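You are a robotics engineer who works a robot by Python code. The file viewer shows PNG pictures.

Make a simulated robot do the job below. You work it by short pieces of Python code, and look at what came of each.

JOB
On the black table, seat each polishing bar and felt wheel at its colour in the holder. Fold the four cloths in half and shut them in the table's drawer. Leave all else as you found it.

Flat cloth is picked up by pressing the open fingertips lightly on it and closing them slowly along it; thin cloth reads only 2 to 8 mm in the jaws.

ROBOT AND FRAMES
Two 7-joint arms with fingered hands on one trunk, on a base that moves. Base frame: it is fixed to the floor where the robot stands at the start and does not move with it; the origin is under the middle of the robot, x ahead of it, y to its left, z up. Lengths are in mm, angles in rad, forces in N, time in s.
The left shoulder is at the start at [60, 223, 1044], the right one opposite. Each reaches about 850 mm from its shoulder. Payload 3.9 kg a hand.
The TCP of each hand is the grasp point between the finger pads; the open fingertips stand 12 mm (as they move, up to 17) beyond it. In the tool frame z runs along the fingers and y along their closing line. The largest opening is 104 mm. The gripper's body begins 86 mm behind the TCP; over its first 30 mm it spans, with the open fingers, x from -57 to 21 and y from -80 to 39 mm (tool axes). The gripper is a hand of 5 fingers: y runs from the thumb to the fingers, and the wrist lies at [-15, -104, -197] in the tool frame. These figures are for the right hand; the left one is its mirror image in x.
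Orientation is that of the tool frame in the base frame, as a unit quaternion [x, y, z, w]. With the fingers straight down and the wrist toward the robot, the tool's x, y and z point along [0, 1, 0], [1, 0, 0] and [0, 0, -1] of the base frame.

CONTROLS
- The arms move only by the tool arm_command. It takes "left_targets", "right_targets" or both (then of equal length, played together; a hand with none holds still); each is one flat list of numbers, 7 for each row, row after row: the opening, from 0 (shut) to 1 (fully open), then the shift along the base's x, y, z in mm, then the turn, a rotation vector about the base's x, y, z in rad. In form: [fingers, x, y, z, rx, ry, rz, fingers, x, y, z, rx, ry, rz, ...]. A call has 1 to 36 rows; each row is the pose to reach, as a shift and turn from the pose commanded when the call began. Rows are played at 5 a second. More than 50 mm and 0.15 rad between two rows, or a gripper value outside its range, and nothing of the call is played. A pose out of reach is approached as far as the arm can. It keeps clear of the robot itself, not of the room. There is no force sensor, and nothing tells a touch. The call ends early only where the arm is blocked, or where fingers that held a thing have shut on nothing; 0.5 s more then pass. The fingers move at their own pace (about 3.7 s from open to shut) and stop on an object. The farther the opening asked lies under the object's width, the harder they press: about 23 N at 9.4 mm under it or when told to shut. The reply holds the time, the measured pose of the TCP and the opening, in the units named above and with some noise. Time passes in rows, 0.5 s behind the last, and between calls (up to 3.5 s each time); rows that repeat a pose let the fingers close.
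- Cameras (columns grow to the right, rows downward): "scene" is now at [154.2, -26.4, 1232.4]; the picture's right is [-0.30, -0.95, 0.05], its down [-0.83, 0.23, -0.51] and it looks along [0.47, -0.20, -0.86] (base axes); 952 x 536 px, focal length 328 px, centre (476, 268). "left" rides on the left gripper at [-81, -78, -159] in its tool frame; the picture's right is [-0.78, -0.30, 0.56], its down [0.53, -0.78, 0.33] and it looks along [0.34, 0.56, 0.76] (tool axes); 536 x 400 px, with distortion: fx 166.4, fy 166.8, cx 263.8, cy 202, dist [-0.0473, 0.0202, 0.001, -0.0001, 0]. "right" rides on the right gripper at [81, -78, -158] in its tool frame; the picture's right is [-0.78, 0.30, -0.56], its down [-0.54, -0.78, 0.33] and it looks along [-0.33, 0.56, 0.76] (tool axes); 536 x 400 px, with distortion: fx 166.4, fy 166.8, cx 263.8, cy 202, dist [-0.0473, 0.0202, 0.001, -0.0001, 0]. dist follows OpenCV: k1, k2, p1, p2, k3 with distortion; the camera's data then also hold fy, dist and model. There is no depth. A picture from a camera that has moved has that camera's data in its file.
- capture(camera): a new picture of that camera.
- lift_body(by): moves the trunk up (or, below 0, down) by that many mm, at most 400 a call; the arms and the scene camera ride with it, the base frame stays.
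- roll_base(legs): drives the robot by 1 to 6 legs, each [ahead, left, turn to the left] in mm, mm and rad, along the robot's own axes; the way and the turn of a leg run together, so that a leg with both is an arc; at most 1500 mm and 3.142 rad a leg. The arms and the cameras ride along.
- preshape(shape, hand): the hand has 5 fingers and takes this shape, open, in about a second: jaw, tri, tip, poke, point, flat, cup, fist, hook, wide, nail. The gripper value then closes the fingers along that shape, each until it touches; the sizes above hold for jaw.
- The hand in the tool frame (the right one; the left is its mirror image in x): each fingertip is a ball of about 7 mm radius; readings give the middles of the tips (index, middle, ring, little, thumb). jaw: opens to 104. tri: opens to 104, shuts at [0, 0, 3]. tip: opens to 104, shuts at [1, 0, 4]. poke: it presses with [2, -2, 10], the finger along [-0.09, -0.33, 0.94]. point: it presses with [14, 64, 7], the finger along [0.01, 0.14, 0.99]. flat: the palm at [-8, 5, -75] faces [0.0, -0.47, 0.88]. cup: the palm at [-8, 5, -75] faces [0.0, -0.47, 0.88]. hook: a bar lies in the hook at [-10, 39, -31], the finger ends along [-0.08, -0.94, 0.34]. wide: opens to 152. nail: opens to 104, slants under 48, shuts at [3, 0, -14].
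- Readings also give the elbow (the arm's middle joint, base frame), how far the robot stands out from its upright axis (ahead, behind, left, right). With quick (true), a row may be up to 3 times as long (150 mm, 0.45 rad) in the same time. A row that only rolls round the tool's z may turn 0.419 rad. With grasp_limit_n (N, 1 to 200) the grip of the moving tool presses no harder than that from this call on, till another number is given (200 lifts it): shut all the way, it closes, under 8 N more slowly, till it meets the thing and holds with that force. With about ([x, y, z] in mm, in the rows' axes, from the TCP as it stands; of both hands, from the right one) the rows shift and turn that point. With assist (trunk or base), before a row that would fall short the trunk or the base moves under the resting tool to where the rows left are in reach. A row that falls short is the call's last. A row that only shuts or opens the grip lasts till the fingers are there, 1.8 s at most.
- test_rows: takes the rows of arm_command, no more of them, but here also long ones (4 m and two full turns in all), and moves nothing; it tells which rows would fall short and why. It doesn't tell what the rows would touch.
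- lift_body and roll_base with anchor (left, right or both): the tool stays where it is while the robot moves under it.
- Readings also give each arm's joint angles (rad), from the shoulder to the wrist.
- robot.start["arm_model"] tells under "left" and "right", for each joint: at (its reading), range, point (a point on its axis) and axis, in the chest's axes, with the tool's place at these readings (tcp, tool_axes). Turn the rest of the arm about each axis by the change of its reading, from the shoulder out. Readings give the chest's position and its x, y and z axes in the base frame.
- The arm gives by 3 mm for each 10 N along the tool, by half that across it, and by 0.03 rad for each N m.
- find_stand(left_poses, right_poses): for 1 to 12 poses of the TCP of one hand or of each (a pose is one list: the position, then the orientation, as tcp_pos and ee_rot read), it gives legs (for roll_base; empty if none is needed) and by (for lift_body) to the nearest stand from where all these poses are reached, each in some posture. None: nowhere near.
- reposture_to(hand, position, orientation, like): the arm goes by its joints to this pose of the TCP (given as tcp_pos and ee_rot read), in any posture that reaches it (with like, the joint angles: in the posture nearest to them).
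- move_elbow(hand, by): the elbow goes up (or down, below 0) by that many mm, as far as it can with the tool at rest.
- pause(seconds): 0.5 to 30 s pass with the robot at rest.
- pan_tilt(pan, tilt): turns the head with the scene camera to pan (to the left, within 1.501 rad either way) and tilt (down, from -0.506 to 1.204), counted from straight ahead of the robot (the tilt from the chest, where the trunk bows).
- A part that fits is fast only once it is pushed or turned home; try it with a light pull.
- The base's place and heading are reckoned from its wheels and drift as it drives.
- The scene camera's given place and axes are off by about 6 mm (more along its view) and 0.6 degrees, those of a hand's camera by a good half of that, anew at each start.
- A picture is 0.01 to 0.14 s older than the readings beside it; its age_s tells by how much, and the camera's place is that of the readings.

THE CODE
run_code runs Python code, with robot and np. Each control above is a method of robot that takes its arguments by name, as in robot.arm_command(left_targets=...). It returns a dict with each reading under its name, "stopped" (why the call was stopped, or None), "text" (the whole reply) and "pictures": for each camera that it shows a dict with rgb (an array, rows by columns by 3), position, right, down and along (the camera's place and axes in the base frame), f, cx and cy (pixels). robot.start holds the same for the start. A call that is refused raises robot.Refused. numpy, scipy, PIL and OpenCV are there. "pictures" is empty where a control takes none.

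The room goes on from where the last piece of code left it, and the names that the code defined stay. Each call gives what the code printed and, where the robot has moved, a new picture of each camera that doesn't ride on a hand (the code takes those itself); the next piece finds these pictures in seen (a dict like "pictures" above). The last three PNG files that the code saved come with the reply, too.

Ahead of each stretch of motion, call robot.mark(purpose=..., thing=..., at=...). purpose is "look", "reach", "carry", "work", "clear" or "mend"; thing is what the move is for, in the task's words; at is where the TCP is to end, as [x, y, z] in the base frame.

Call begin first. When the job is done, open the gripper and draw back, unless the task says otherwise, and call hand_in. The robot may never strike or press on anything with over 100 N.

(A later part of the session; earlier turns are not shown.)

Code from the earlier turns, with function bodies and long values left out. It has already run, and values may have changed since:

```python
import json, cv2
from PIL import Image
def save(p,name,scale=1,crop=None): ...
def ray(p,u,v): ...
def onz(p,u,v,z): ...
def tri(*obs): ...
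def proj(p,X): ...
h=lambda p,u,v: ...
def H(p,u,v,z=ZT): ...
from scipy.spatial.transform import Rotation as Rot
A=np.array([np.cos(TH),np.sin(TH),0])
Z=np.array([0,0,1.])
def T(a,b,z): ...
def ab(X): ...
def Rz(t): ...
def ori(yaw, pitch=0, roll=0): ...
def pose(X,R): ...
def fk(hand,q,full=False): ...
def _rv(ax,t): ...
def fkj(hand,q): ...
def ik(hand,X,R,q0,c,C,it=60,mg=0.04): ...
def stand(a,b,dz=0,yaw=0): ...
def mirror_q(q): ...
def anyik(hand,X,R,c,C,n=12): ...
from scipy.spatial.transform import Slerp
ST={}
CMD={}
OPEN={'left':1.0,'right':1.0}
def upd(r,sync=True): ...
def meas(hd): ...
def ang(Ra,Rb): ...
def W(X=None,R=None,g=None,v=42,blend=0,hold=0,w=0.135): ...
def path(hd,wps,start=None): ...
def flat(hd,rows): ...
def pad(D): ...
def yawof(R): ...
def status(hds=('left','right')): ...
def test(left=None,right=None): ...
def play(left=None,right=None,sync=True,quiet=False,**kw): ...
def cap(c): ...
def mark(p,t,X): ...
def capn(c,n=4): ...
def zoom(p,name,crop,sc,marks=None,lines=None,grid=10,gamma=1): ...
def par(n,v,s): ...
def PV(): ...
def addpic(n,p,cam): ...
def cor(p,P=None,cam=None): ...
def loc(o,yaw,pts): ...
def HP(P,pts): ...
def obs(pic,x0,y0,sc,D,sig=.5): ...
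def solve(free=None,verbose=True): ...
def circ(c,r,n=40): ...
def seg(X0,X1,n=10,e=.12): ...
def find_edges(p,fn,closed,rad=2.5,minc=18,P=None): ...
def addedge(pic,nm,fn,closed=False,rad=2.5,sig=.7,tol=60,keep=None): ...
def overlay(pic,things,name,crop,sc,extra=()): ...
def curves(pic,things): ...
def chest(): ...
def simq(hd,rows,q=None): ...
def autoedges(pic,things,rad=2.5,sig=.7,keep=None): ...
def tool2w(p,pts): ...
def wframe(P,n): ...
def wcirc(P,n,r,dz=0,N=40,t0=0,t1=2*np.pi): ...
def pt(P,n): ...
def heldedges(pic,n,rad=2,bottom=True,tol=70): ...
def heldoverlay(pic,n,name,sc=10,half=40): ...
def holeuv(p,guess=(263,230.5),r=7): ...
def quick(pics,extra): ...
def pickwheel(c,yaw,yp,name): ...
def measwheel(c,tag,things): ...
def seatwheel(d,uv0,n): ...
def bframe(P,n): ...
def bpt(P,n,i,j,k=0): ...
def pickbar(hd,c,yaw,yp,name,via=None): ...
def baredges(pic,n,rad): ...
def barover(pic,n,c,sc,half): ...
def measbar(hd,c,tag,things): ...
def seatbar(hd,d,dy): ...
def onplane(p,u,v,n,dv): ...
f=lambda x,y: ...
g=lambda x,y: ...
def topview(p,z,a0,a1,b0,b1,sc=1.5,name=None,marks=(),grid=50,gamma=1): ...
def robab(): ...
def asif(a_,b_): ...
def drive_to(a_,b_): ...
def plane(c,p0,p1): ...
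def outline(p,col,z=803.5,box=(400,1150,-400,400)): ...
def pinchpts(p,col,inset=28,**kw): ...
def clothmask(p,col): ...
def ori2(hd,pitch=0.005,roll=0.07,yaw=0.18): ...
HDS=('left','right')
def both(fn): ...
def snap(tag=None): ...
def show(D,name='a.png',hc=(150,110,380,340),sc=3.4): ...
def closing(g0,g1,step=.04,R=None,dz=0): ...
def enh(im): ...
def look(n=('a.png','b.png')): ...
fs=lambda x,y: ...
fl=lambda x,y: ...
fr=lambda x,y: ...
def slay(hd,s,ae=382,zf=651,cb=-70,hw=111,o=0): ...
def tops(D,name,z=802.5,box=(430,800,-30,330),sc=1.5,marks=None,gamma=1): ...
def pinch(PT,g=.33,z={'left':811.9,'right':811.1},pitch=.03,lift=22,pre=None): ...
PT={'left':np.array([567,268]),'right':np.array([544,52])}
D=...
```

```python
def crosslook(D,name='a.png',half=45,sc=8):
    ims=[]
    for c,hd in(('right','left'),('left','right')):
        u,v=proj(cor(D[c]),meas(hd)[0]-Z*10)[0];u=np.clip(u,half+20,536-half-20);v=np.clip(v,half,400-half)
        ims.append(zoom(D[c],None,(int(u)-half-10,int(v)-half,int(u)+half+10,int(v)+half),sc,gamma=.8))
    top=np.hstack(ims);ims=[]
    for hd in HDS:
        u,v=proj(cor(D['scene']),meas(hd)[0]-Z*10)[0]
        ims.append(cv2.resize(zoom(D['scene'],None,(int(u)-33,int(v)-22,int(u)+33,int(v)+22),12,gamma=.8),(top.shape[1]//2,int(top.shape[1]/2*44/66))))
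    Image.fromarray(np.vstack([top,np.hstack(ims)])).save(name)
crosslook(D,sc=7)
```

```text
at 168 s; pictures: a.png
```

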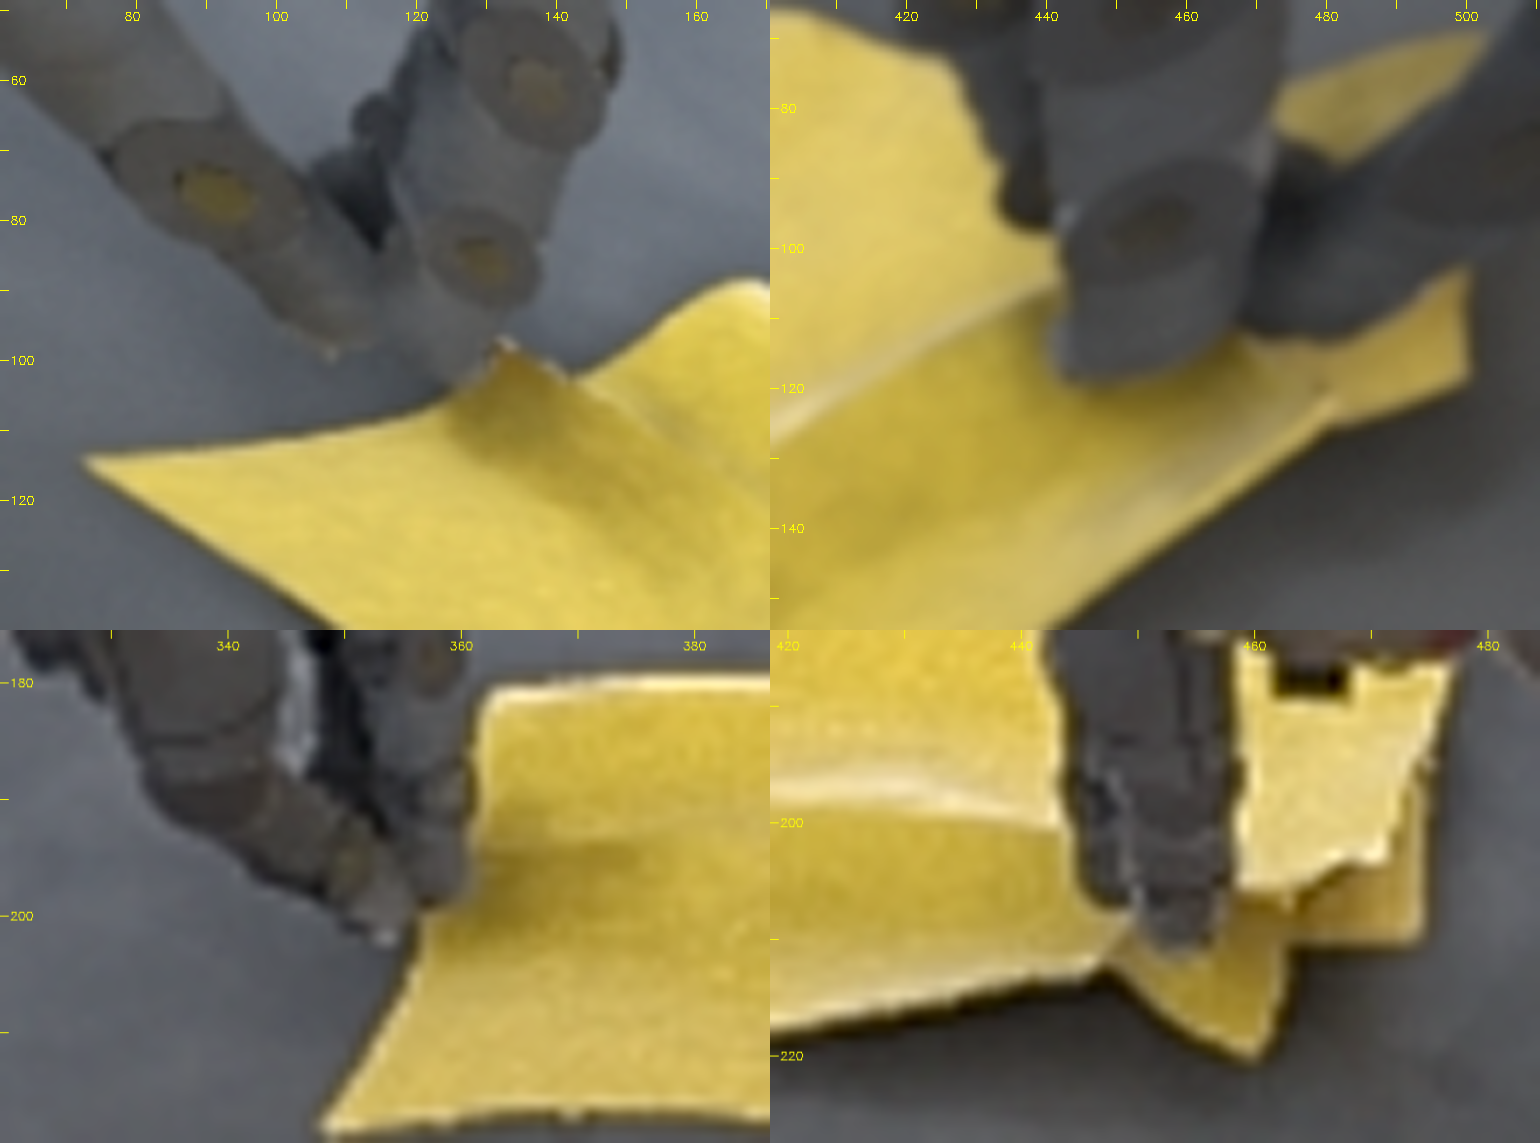

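```python
mark("mend","yellow cloth",T(495,263,812))
Xr=CMD['right'][0].copy()
l1=path('left',[W(T(549,263,826),ori2('left',-.05),.12,v=12),W(T(549,263,812),v=5)])
l2=path('left',[W(T(494,266,812),v=11)],start=l1[-1]);l3=path('left',[W(T(500,262,830),ori2('left',.02),.56,v=9),W(T(515,252,834),v=9)],start=l2[-1])
r1=[(Xr,CMD['right'][1],0)]*len(l1);r2=path('right',[W(Xr-A*50-Z*6,v=50/len(l2)+.01)])
r=play(left=l1+l2+l3,right=r1+r2,sync=False)
D=look()
```

```text
left: abz [514.6 252.1 834.6] yaw -0.176 zaxis [ 0.018 -0.072 -0.997] gap 58.0 q [1.304, 0.859, -1.325, 1.518, 1.051, -0.908, 0.583] elbow [ 152.8  460.2 1045. ] t 172.0
   meas-cmd [-0.4  0.1  0.6] 0.0047
right: abz [493.5  51.8 827.7] yaw 0.185 zaxis [ 0.032  0.07  -0.997] gap 0.0 q [1.134, 0.145, -1.119, 1.398, 0.483, -1.307, 0.915] elbow [ 227.7 -250.   964. ] t 172.0
   meas-cmd [-0.5 -0.2  0.6] 0.0061
left [[-8.5, 36.2, 4.0], [8.2, 37.1, 3.6], [-0.3, -36.5, 3.1]] 58.0
right [[9.0, -3.3, 2.1], [-7.8, -1.2, 3.2], [-0.6, -12.5, 1.7]] 0.0
at 172 s; pictures: scene, a.png, b.png
```

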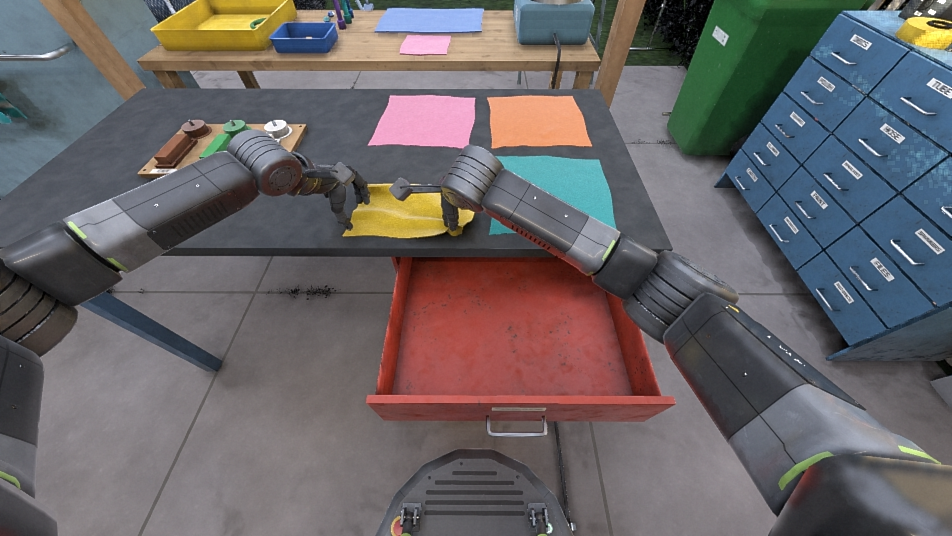

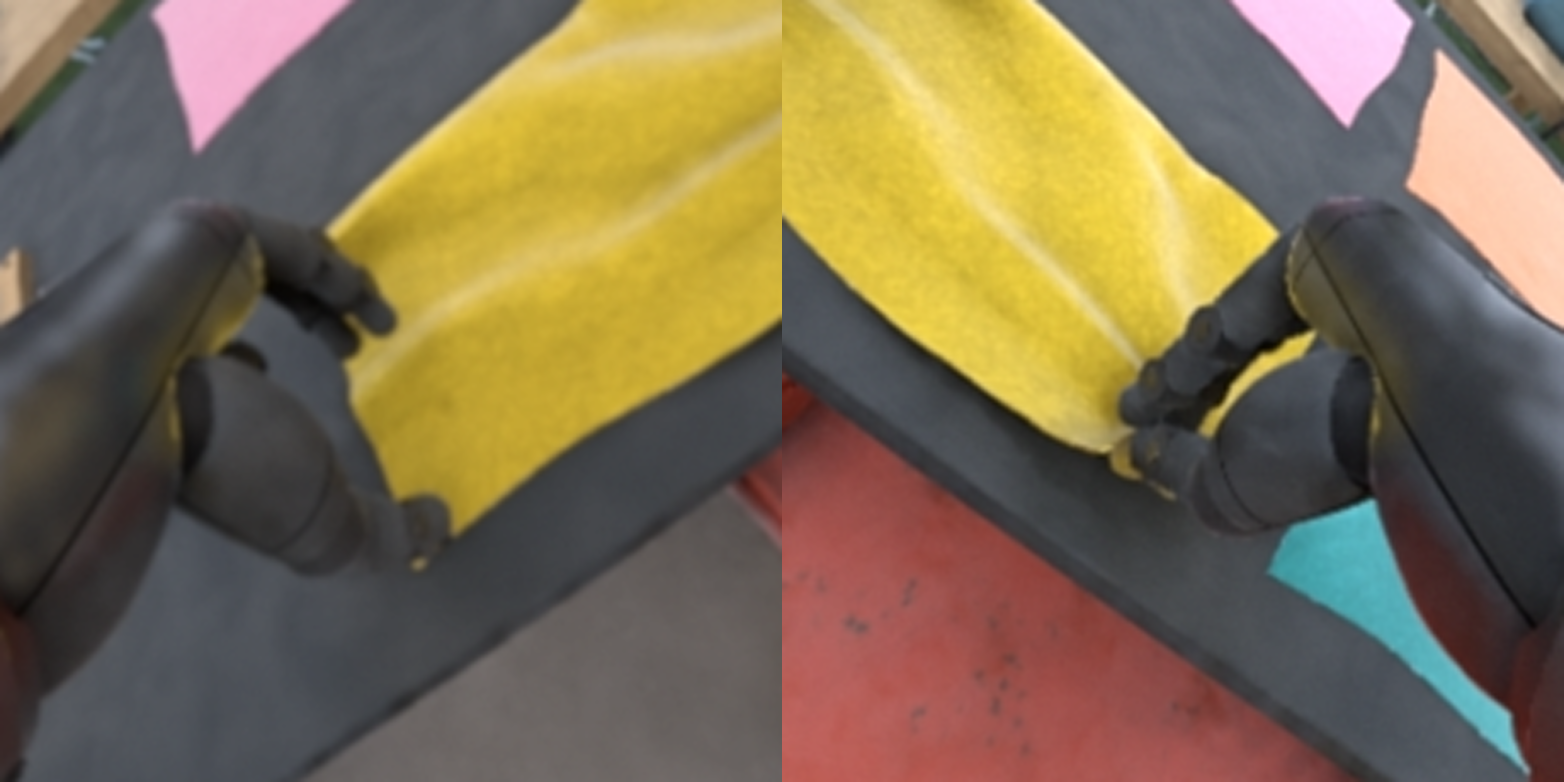

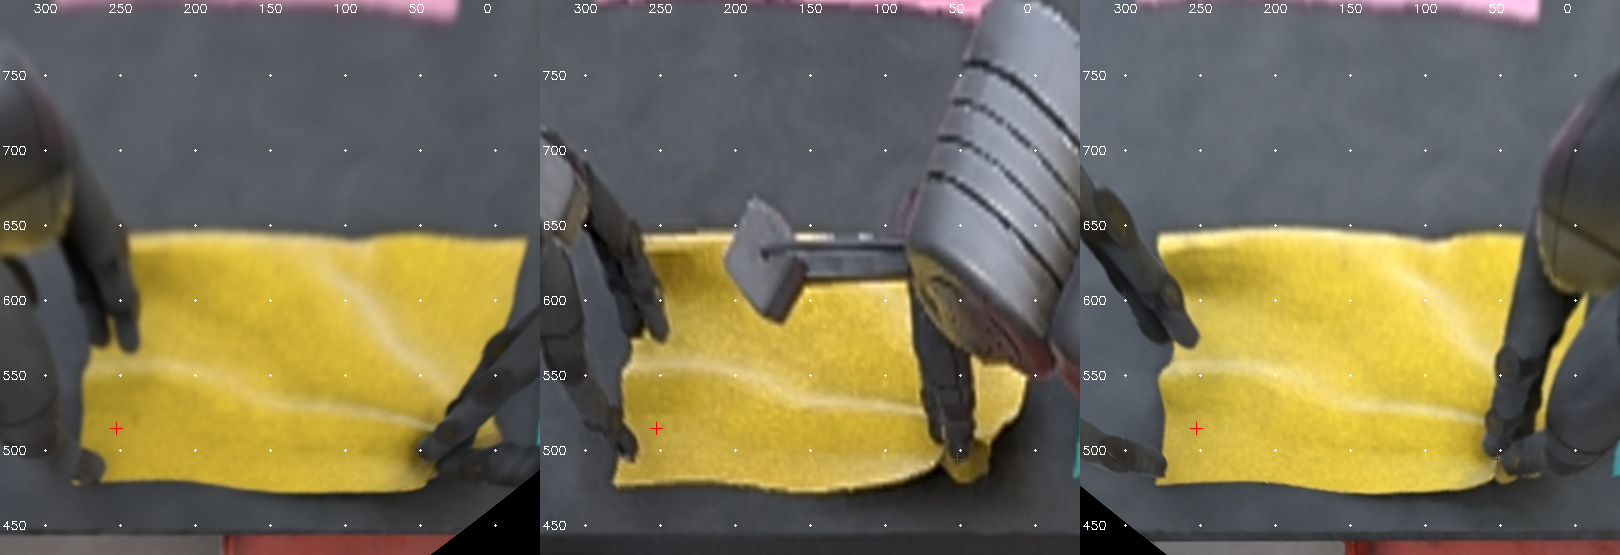

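```python
ZP={'left':811.6,'right':811.0}
def pinch(PT,g=.48,pitch=.025,lift=20,pre=None):
    hds=list(PT)
    rows={hd:path(hd,(pre(hd) if pre else [])+[W(T(*PT[hd],826),ori2(hd,pitch),g,v=30,blend=6),W(T(*PT[hd],816),v=8,blend=2),W(T(*PT[hd],ZP[hd]),v=3)]) for hd in hds}
    n=max(len(v) for v in rows.values());rows={k:[(*CMD[k],v[0][2])]*(n-len(v))+v for k,v in rows.items()}
    if 'every row' not in test(**rows):return False
    r=play(**rows,sync=False)
    if r['stopped']:return False
    Rc={hd:CMD[hd][1] for hd in hds}
    for k in range(4):
        gap=max(ST[hd+'_finger_gap'] for hd in hds)
        r=play(**{hd:([(T(*PT[hd],ZP[hd]),Rc[hd],0.13)] if gap>22 else [])+[(T(*PT[hd],ZP[hd]-1.5),Rc[hd],0)]*3 for hd in hds},sync=False)
        if not r['stopped']:break
    for hd in hds:print(hd,np.array(ST[hd+'_fingertips'])[[0,1,4]].tolist(),ST[hd+'_finger_gap'])
    D={c:cap(c) for c in HDS}
    r=play(**{hd:path(hd,[W(T(*PT[hd],ZP[hd]+lift),v=8)]) for hd in hds},sync=False);show(D,'c.png');return True
mark("mend","yellow cloth",T(518,247,812))
if pinch({'left':np.array([518,247])}):
    D=look(('a.png','b.png'));crosslook(D,sc=7)
```

```text
4 rows: every row is in reach
left fingertips at the last pose, as now bent (base frame): [[581.0, 141.0, 810.0], [588.0, 157.0, 809.0], [551.0, 191.0, 865.0], [553.0, 204.0, 872.0], [515.0, 174.0, 808.0]]
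left: abz [518.3 246.7 813.8] yaw -0.176 zaxis [ 0.028 -0.074 -0.997] gap 48.2 q [1.267, 0.833, -1.33, 1.489, 1.011, -0.864, 0.597] elbow [ 155.7  454.5 1034. ] t 173.3
   meas-cmd [ 0.3 -0.3  2.2] 0.0058
left: abz [518.  246.5 812. ] yaw -0.176 zaxis [ 0.029 -0.075 -0.997] gap 10.1 q [1.262, 0.833, -1.33, 1.489, 1.005, -0.86, 0.599] elbow [ 155.7  454.5 1034. ] t 175.4
   meas-cmd [-0.  -0.5  1.9] 0.0075
left [[-7.8, 8.9, 3.4], [8.8, 6.1, 2.3], [-2.2, -6.5, 0.4]] 10.1
left: abz [517.1 246.9 832. ] yaw -0.176 zaxis [ 0.028 -0.074 -0.997] gap 4.0 q [1.292, 0.845, -1.314, 1.515, 1.028, -0.904, 0.593] elbow [ 155.2  457.5 1041. ] t 176.7
   meas-cmd [-0.9 -0.1  0.4] 0.0058
left [[-9.2, 6.3, 4.0], [9.2, 4.9, 3.4], [-2.0, -6.4, 1.0]] 4.0
right [[9.0, -3.3, 2.1], [-7.8, -1.2, 3.2], [-0.6, -12.5, 1.7]] 0.0
at 177 s; pictures: scene, c.png, b.png, a.png
```

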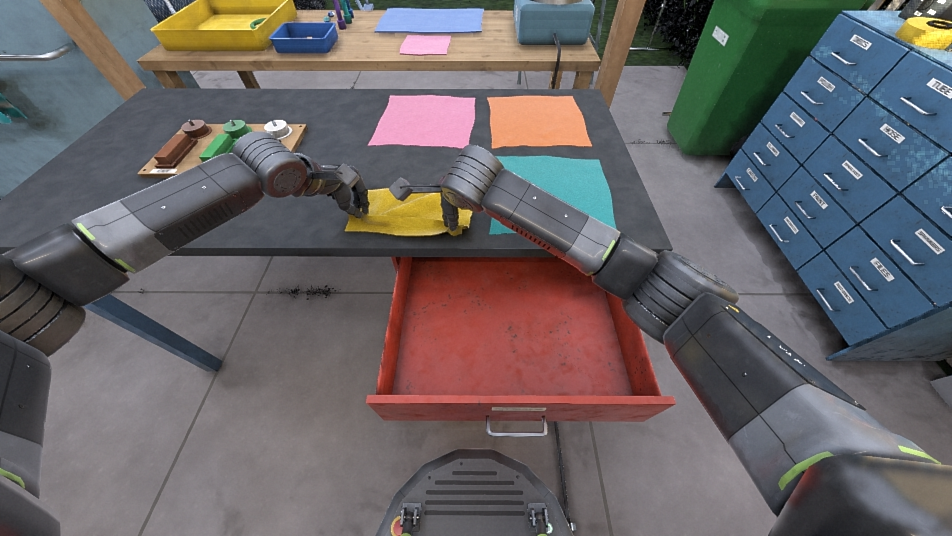

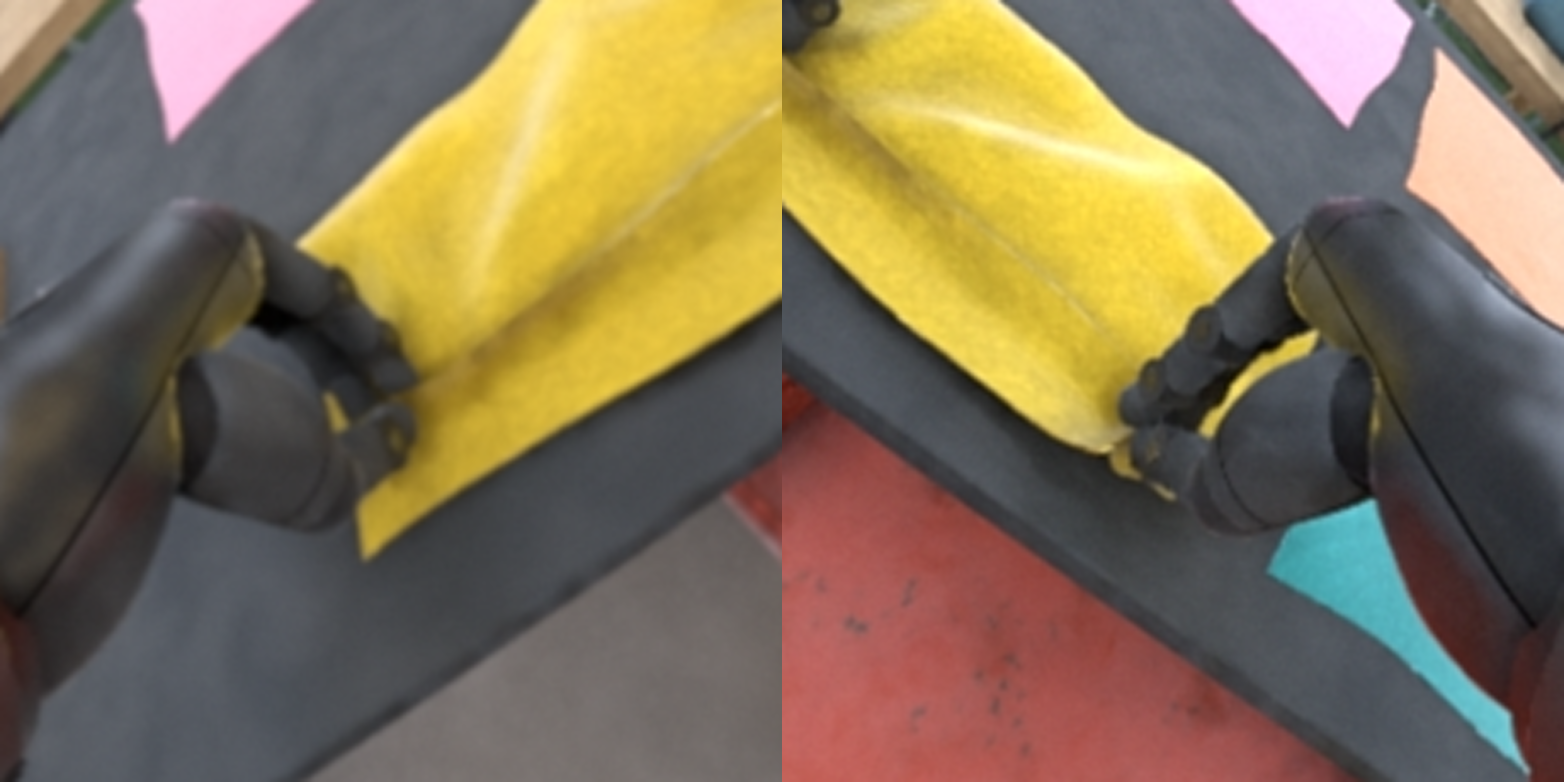

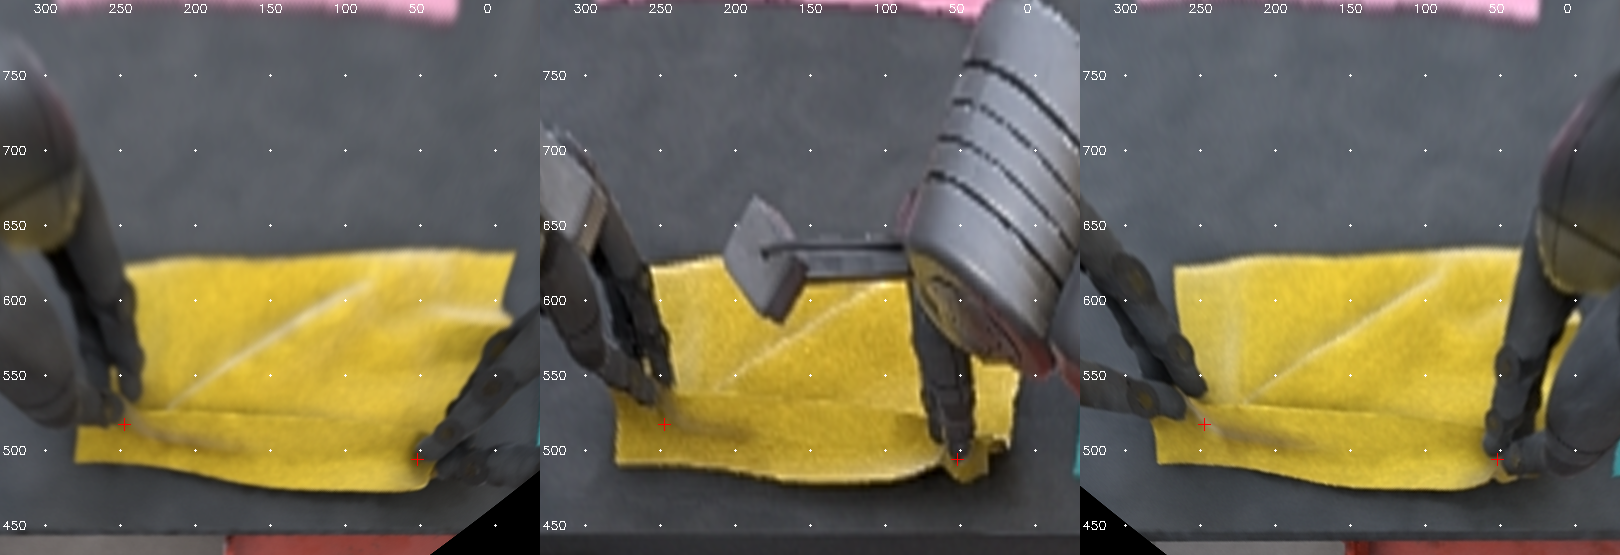

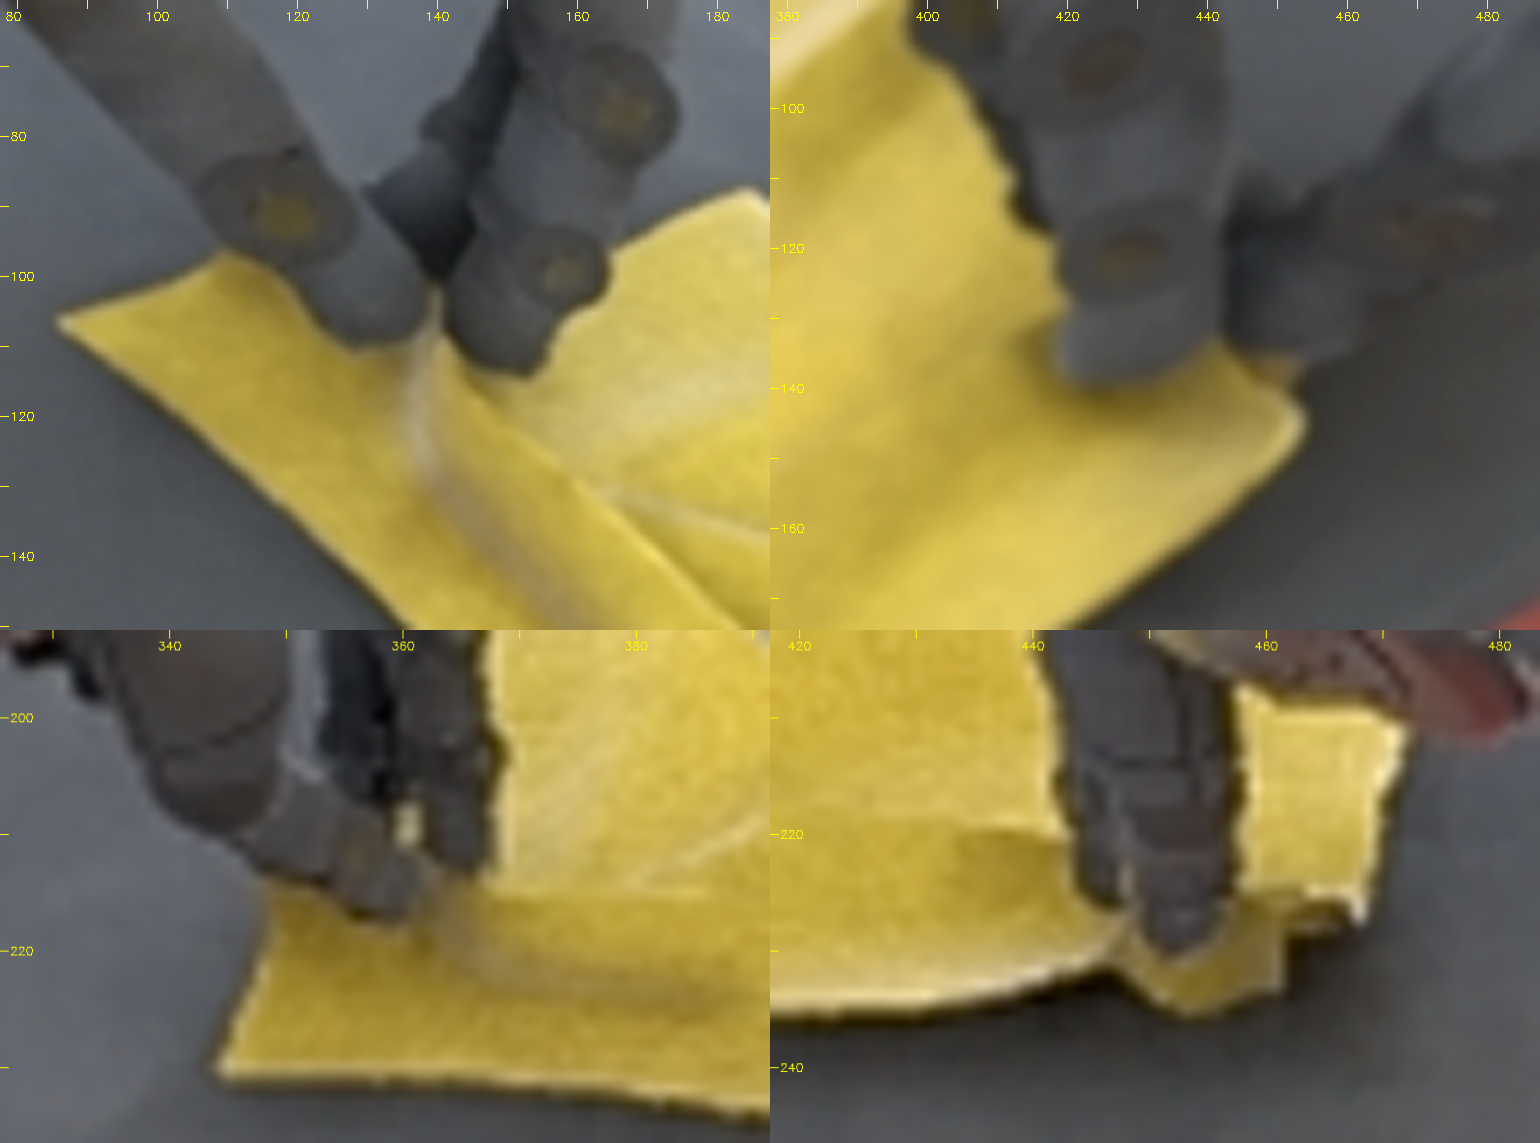

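```python
mark("carry","yellow cloth",T(396,-177,1060))
DZ={'left':-28,'right':0};HW=106
rows=both(lambda hd,s:[W(T(505,150+s*(HW-3),930+DZ[hd]),v=20,blend=40),W(T(480,120+s*HW,1075+DZ[hd]),ori2(hd,.15),v=26,blend=50),W(T(398,-70+s*HW,1072+DZ[hd]),v=28)])
n=max(len(v) for v in rows.values());print({k:len(v) for k,v in rows.items()})
def resamp(rows,n):
    m=len(rows)
    if m==n:return rows
    t=np.arange(1,n+1)*m/n-1;sl=Slerp(np.arange(m),Rot.from_matrix([x[1] for x in rows]));XS=np.array([x[0] for x in rows])
    return [(np.array([np.interp(k,np.arange(m),XS[:,c]) for c in range(3)]),sl(np.clip(k,0,m-1)).as_matrix(),rows[int(np.ceil(max(k,0)-1e-9))][2]) for k in t]
def both(fn):
    rows={hd:path(hd,fn(hd,1 if hd=='left' else -1)) for hd in HDS};n=max(len(v) for v in rows.values())
    return {k:(resamp(v,n) if len(v)>1 else v*n) for k,v in rows.items()}
rows={k:resamp(v,n) for k,v in rows.items()}
if 'every row' in test(**rows):
    r=play(**rows,sync=False)
    D=snap();show(D,hc=(0,0,536,400),sc=1.6);zoom(D['scene'],'b.png',(340,60,700,330),4);
```

```text
{'left': 17, 'right': 18}
18 rows: every row is in reach
left fingertips at the last pose, as now bent (base frame): [[401.0, -40.0, 1042.0], [407.0, -22.0, 1043.0], [393.0, 4.0, 1108.0], [395.0, 16.0, 1111.0], [392.0, -27.0, 1043.0]]
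right fingertips at the last pose, as now bent (base frame): [[361.0, -228.0, 1070.0], [364.0, -245.0, 1069.0], [350.0, -265.0, 1136.0], [348.0, -277.0, 1139.0], [353.0, -238.0, 1067.0]]
left: abz [ 397.4   32.3 1045.1] yaw -0.182 zaxis [ 0.149 -0.072 -0.986] gap 1.4 q [1.7, 0.513, -1.274, 2.002, 0.977, -1.559, 1.237] elbow [ 231.   370.5 1139. ] t 181.2
   meas-cmd [-0.6 -3.7  1.1] 0.0025
right: abz [ 396.9 -177.8 1072.3] yaw 0.186 zaxis [ 0.15   0.075 -0.986] gap 0.0 q [1.3, 0.742, -0.63, 2.087, 0.997, -1.751, 0.77] elbow [ 180.1 -432.9 1048. ] t 181.2
   meas-cmd [-1.1 -1.8  0.3] 0.0065
at 184 s; pictures: scene, a.png, b.png
```

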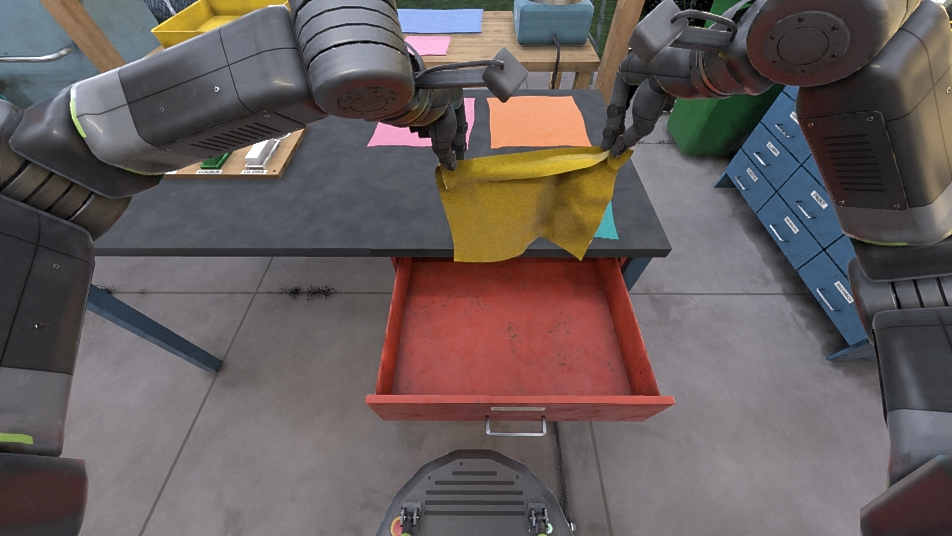

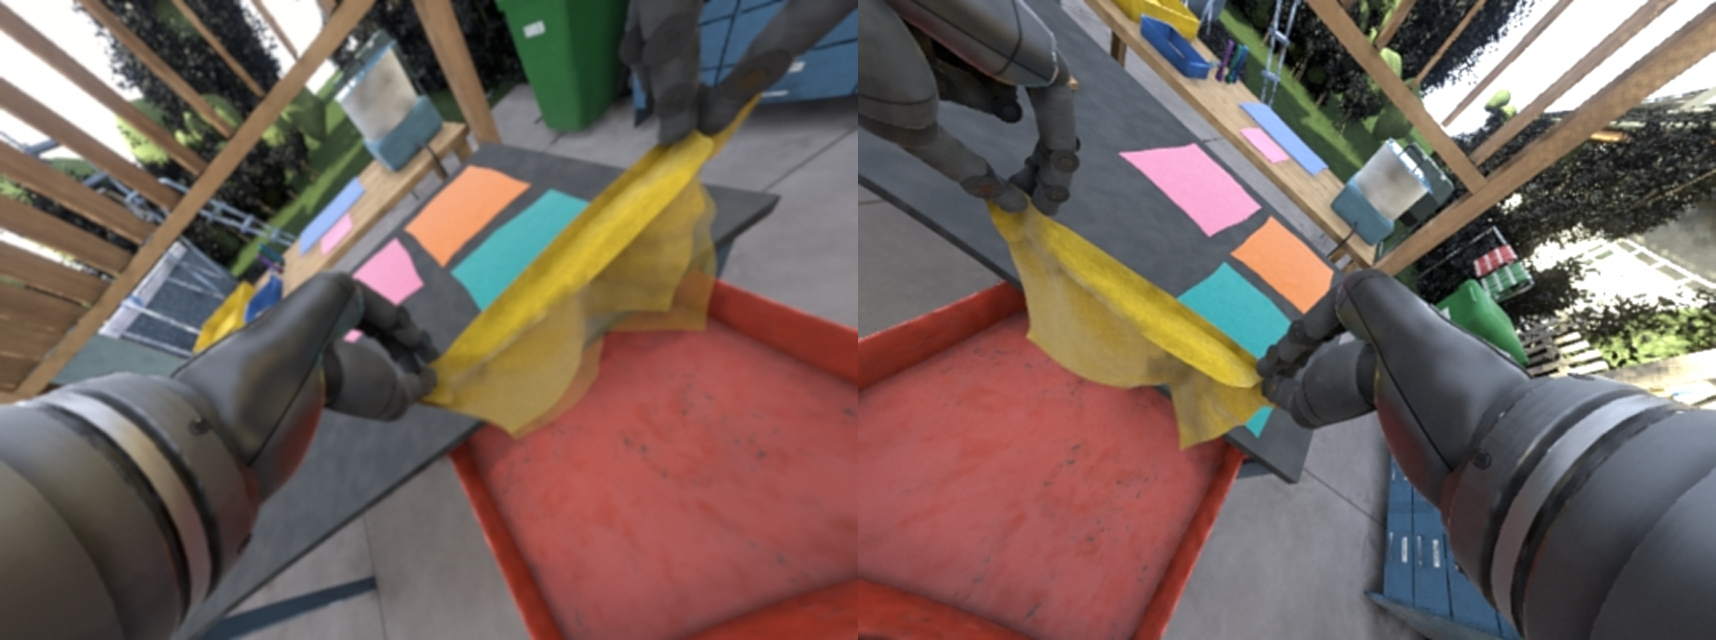

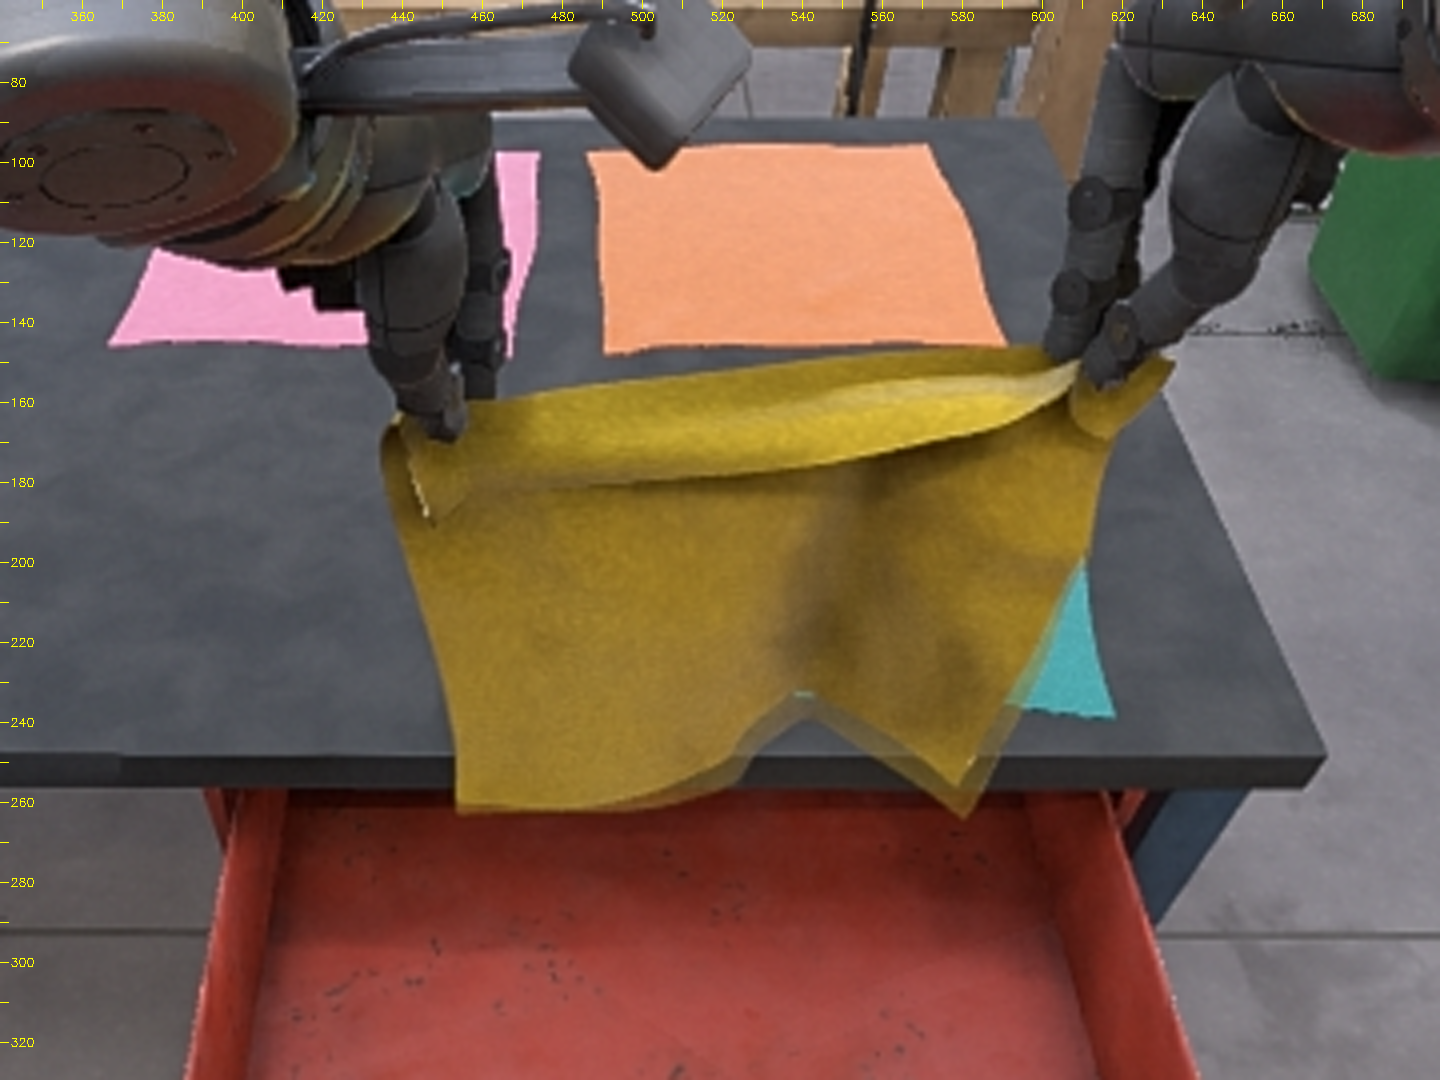

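```python
D={c:cap(c) for c in('left','scene','right')}
for c in D:D[c]['cam']=c
zoom(D['scene'],'a.png',(410,130,660,290),5);zoom(D['left'],'b.png',(240,40,500,300),4);zoom(D['right'],'c.png',(60,100,300,300),4);
```

```text
at 185 s; pictures: a.png, b.png, c.png
```

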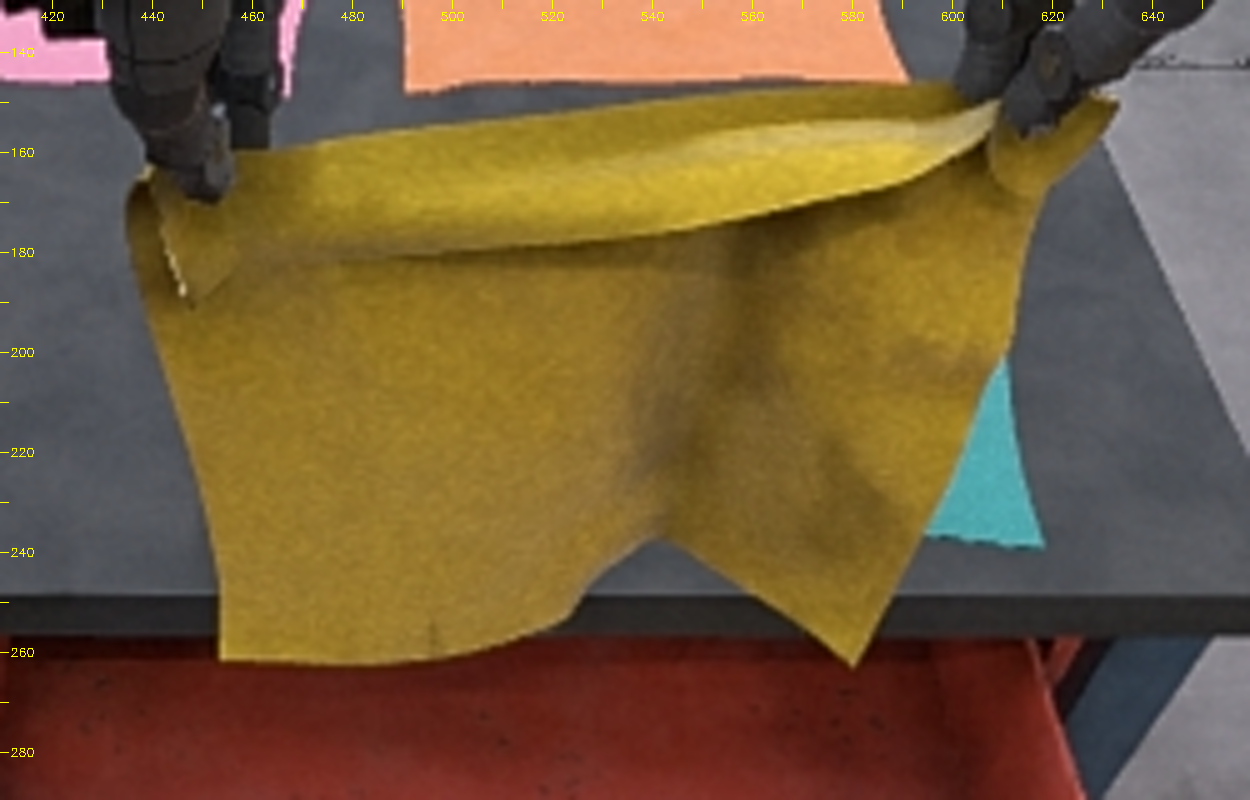

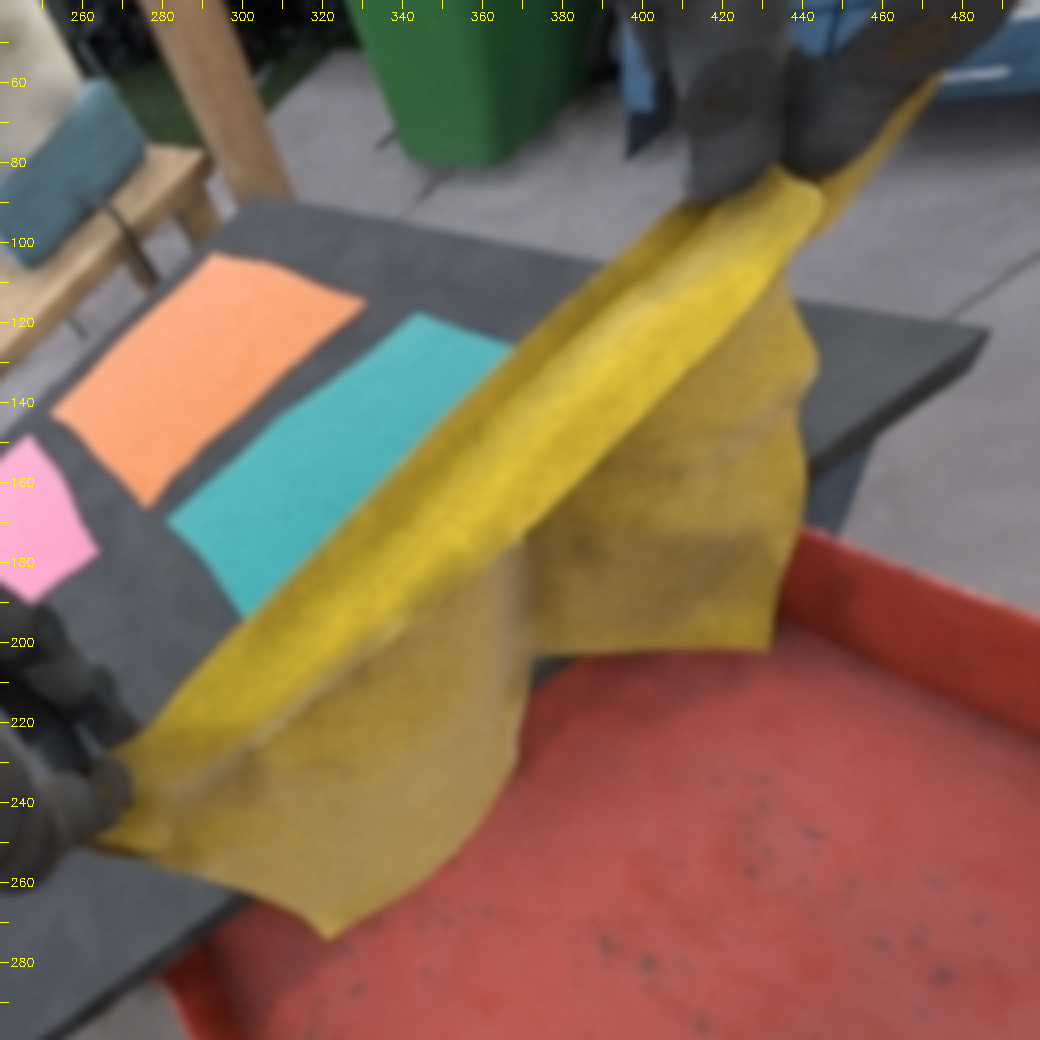

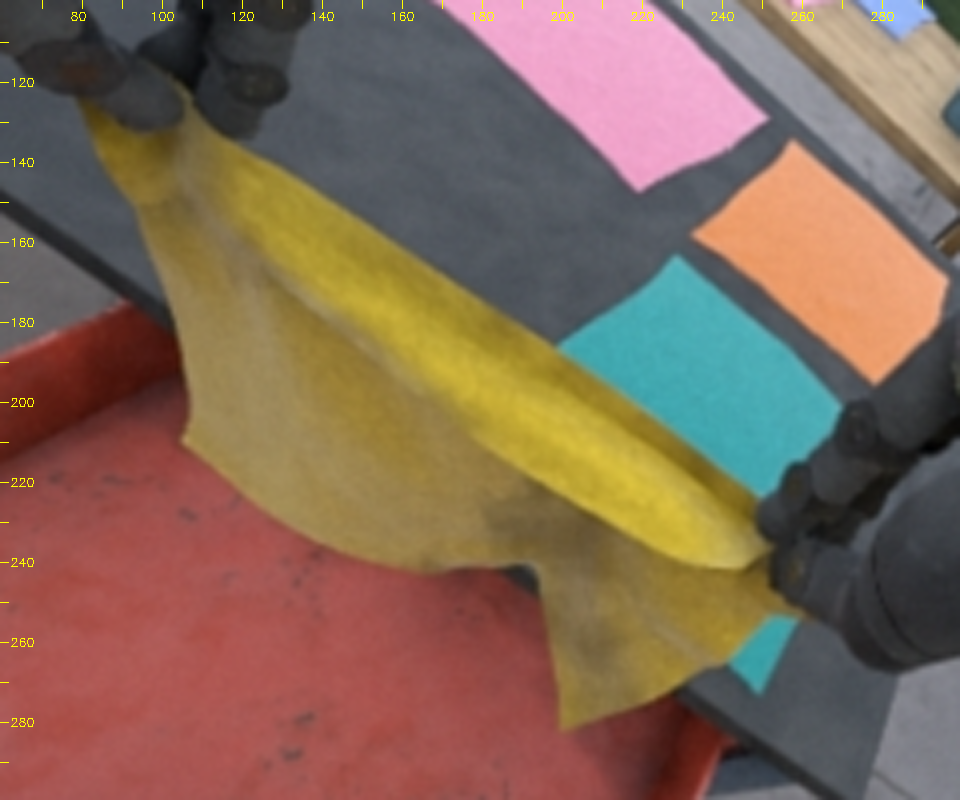

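```python
D=snap()
show(D,'a.png')
print(CMD,OPEN)
```

```text
{'left': (array([ 398.66 ,  -27.752, 1044.   ]), array([[ 0.341,  0.93 ,  0.136],
       [ 0.939, -0.331, -0.093],
       [-0.041,  0.159, -0.986]])), 'right': (array([ 364.946, -237.054, 1072.   ]), array([[-0.029,  0.987,  0.158],
       [ 0.999,  0.022,  0.045],
       [ 0.041,  0.159, -0.986]]))} {'left': 0, 'right': 0}
at 185 s; pictures: a.png
```

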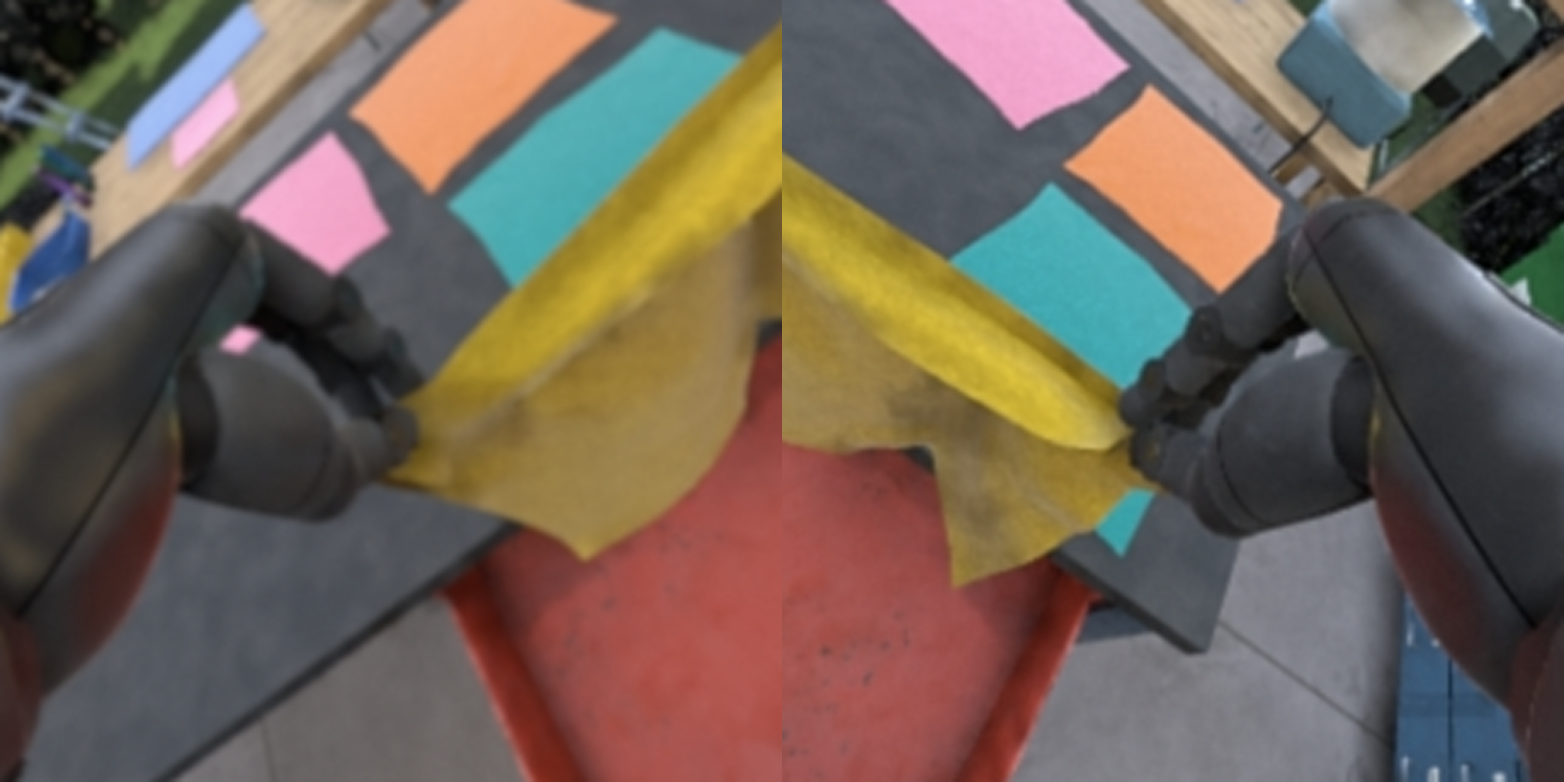

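```python
Image.fromarray(D['scene']['rgb']).save('s.png')
zoom(D['scene'],'b.png',(400,150,660,400),5)
Image.fromarray(np.hstack([zoom(D['left'],None,(230,100,536,400),2.6),zoom(D['right'],None,(0,100,306,400),2.6)])).save('a.png')
```

```text
at 185 s; pictures: s.png, b.png, a.png
```

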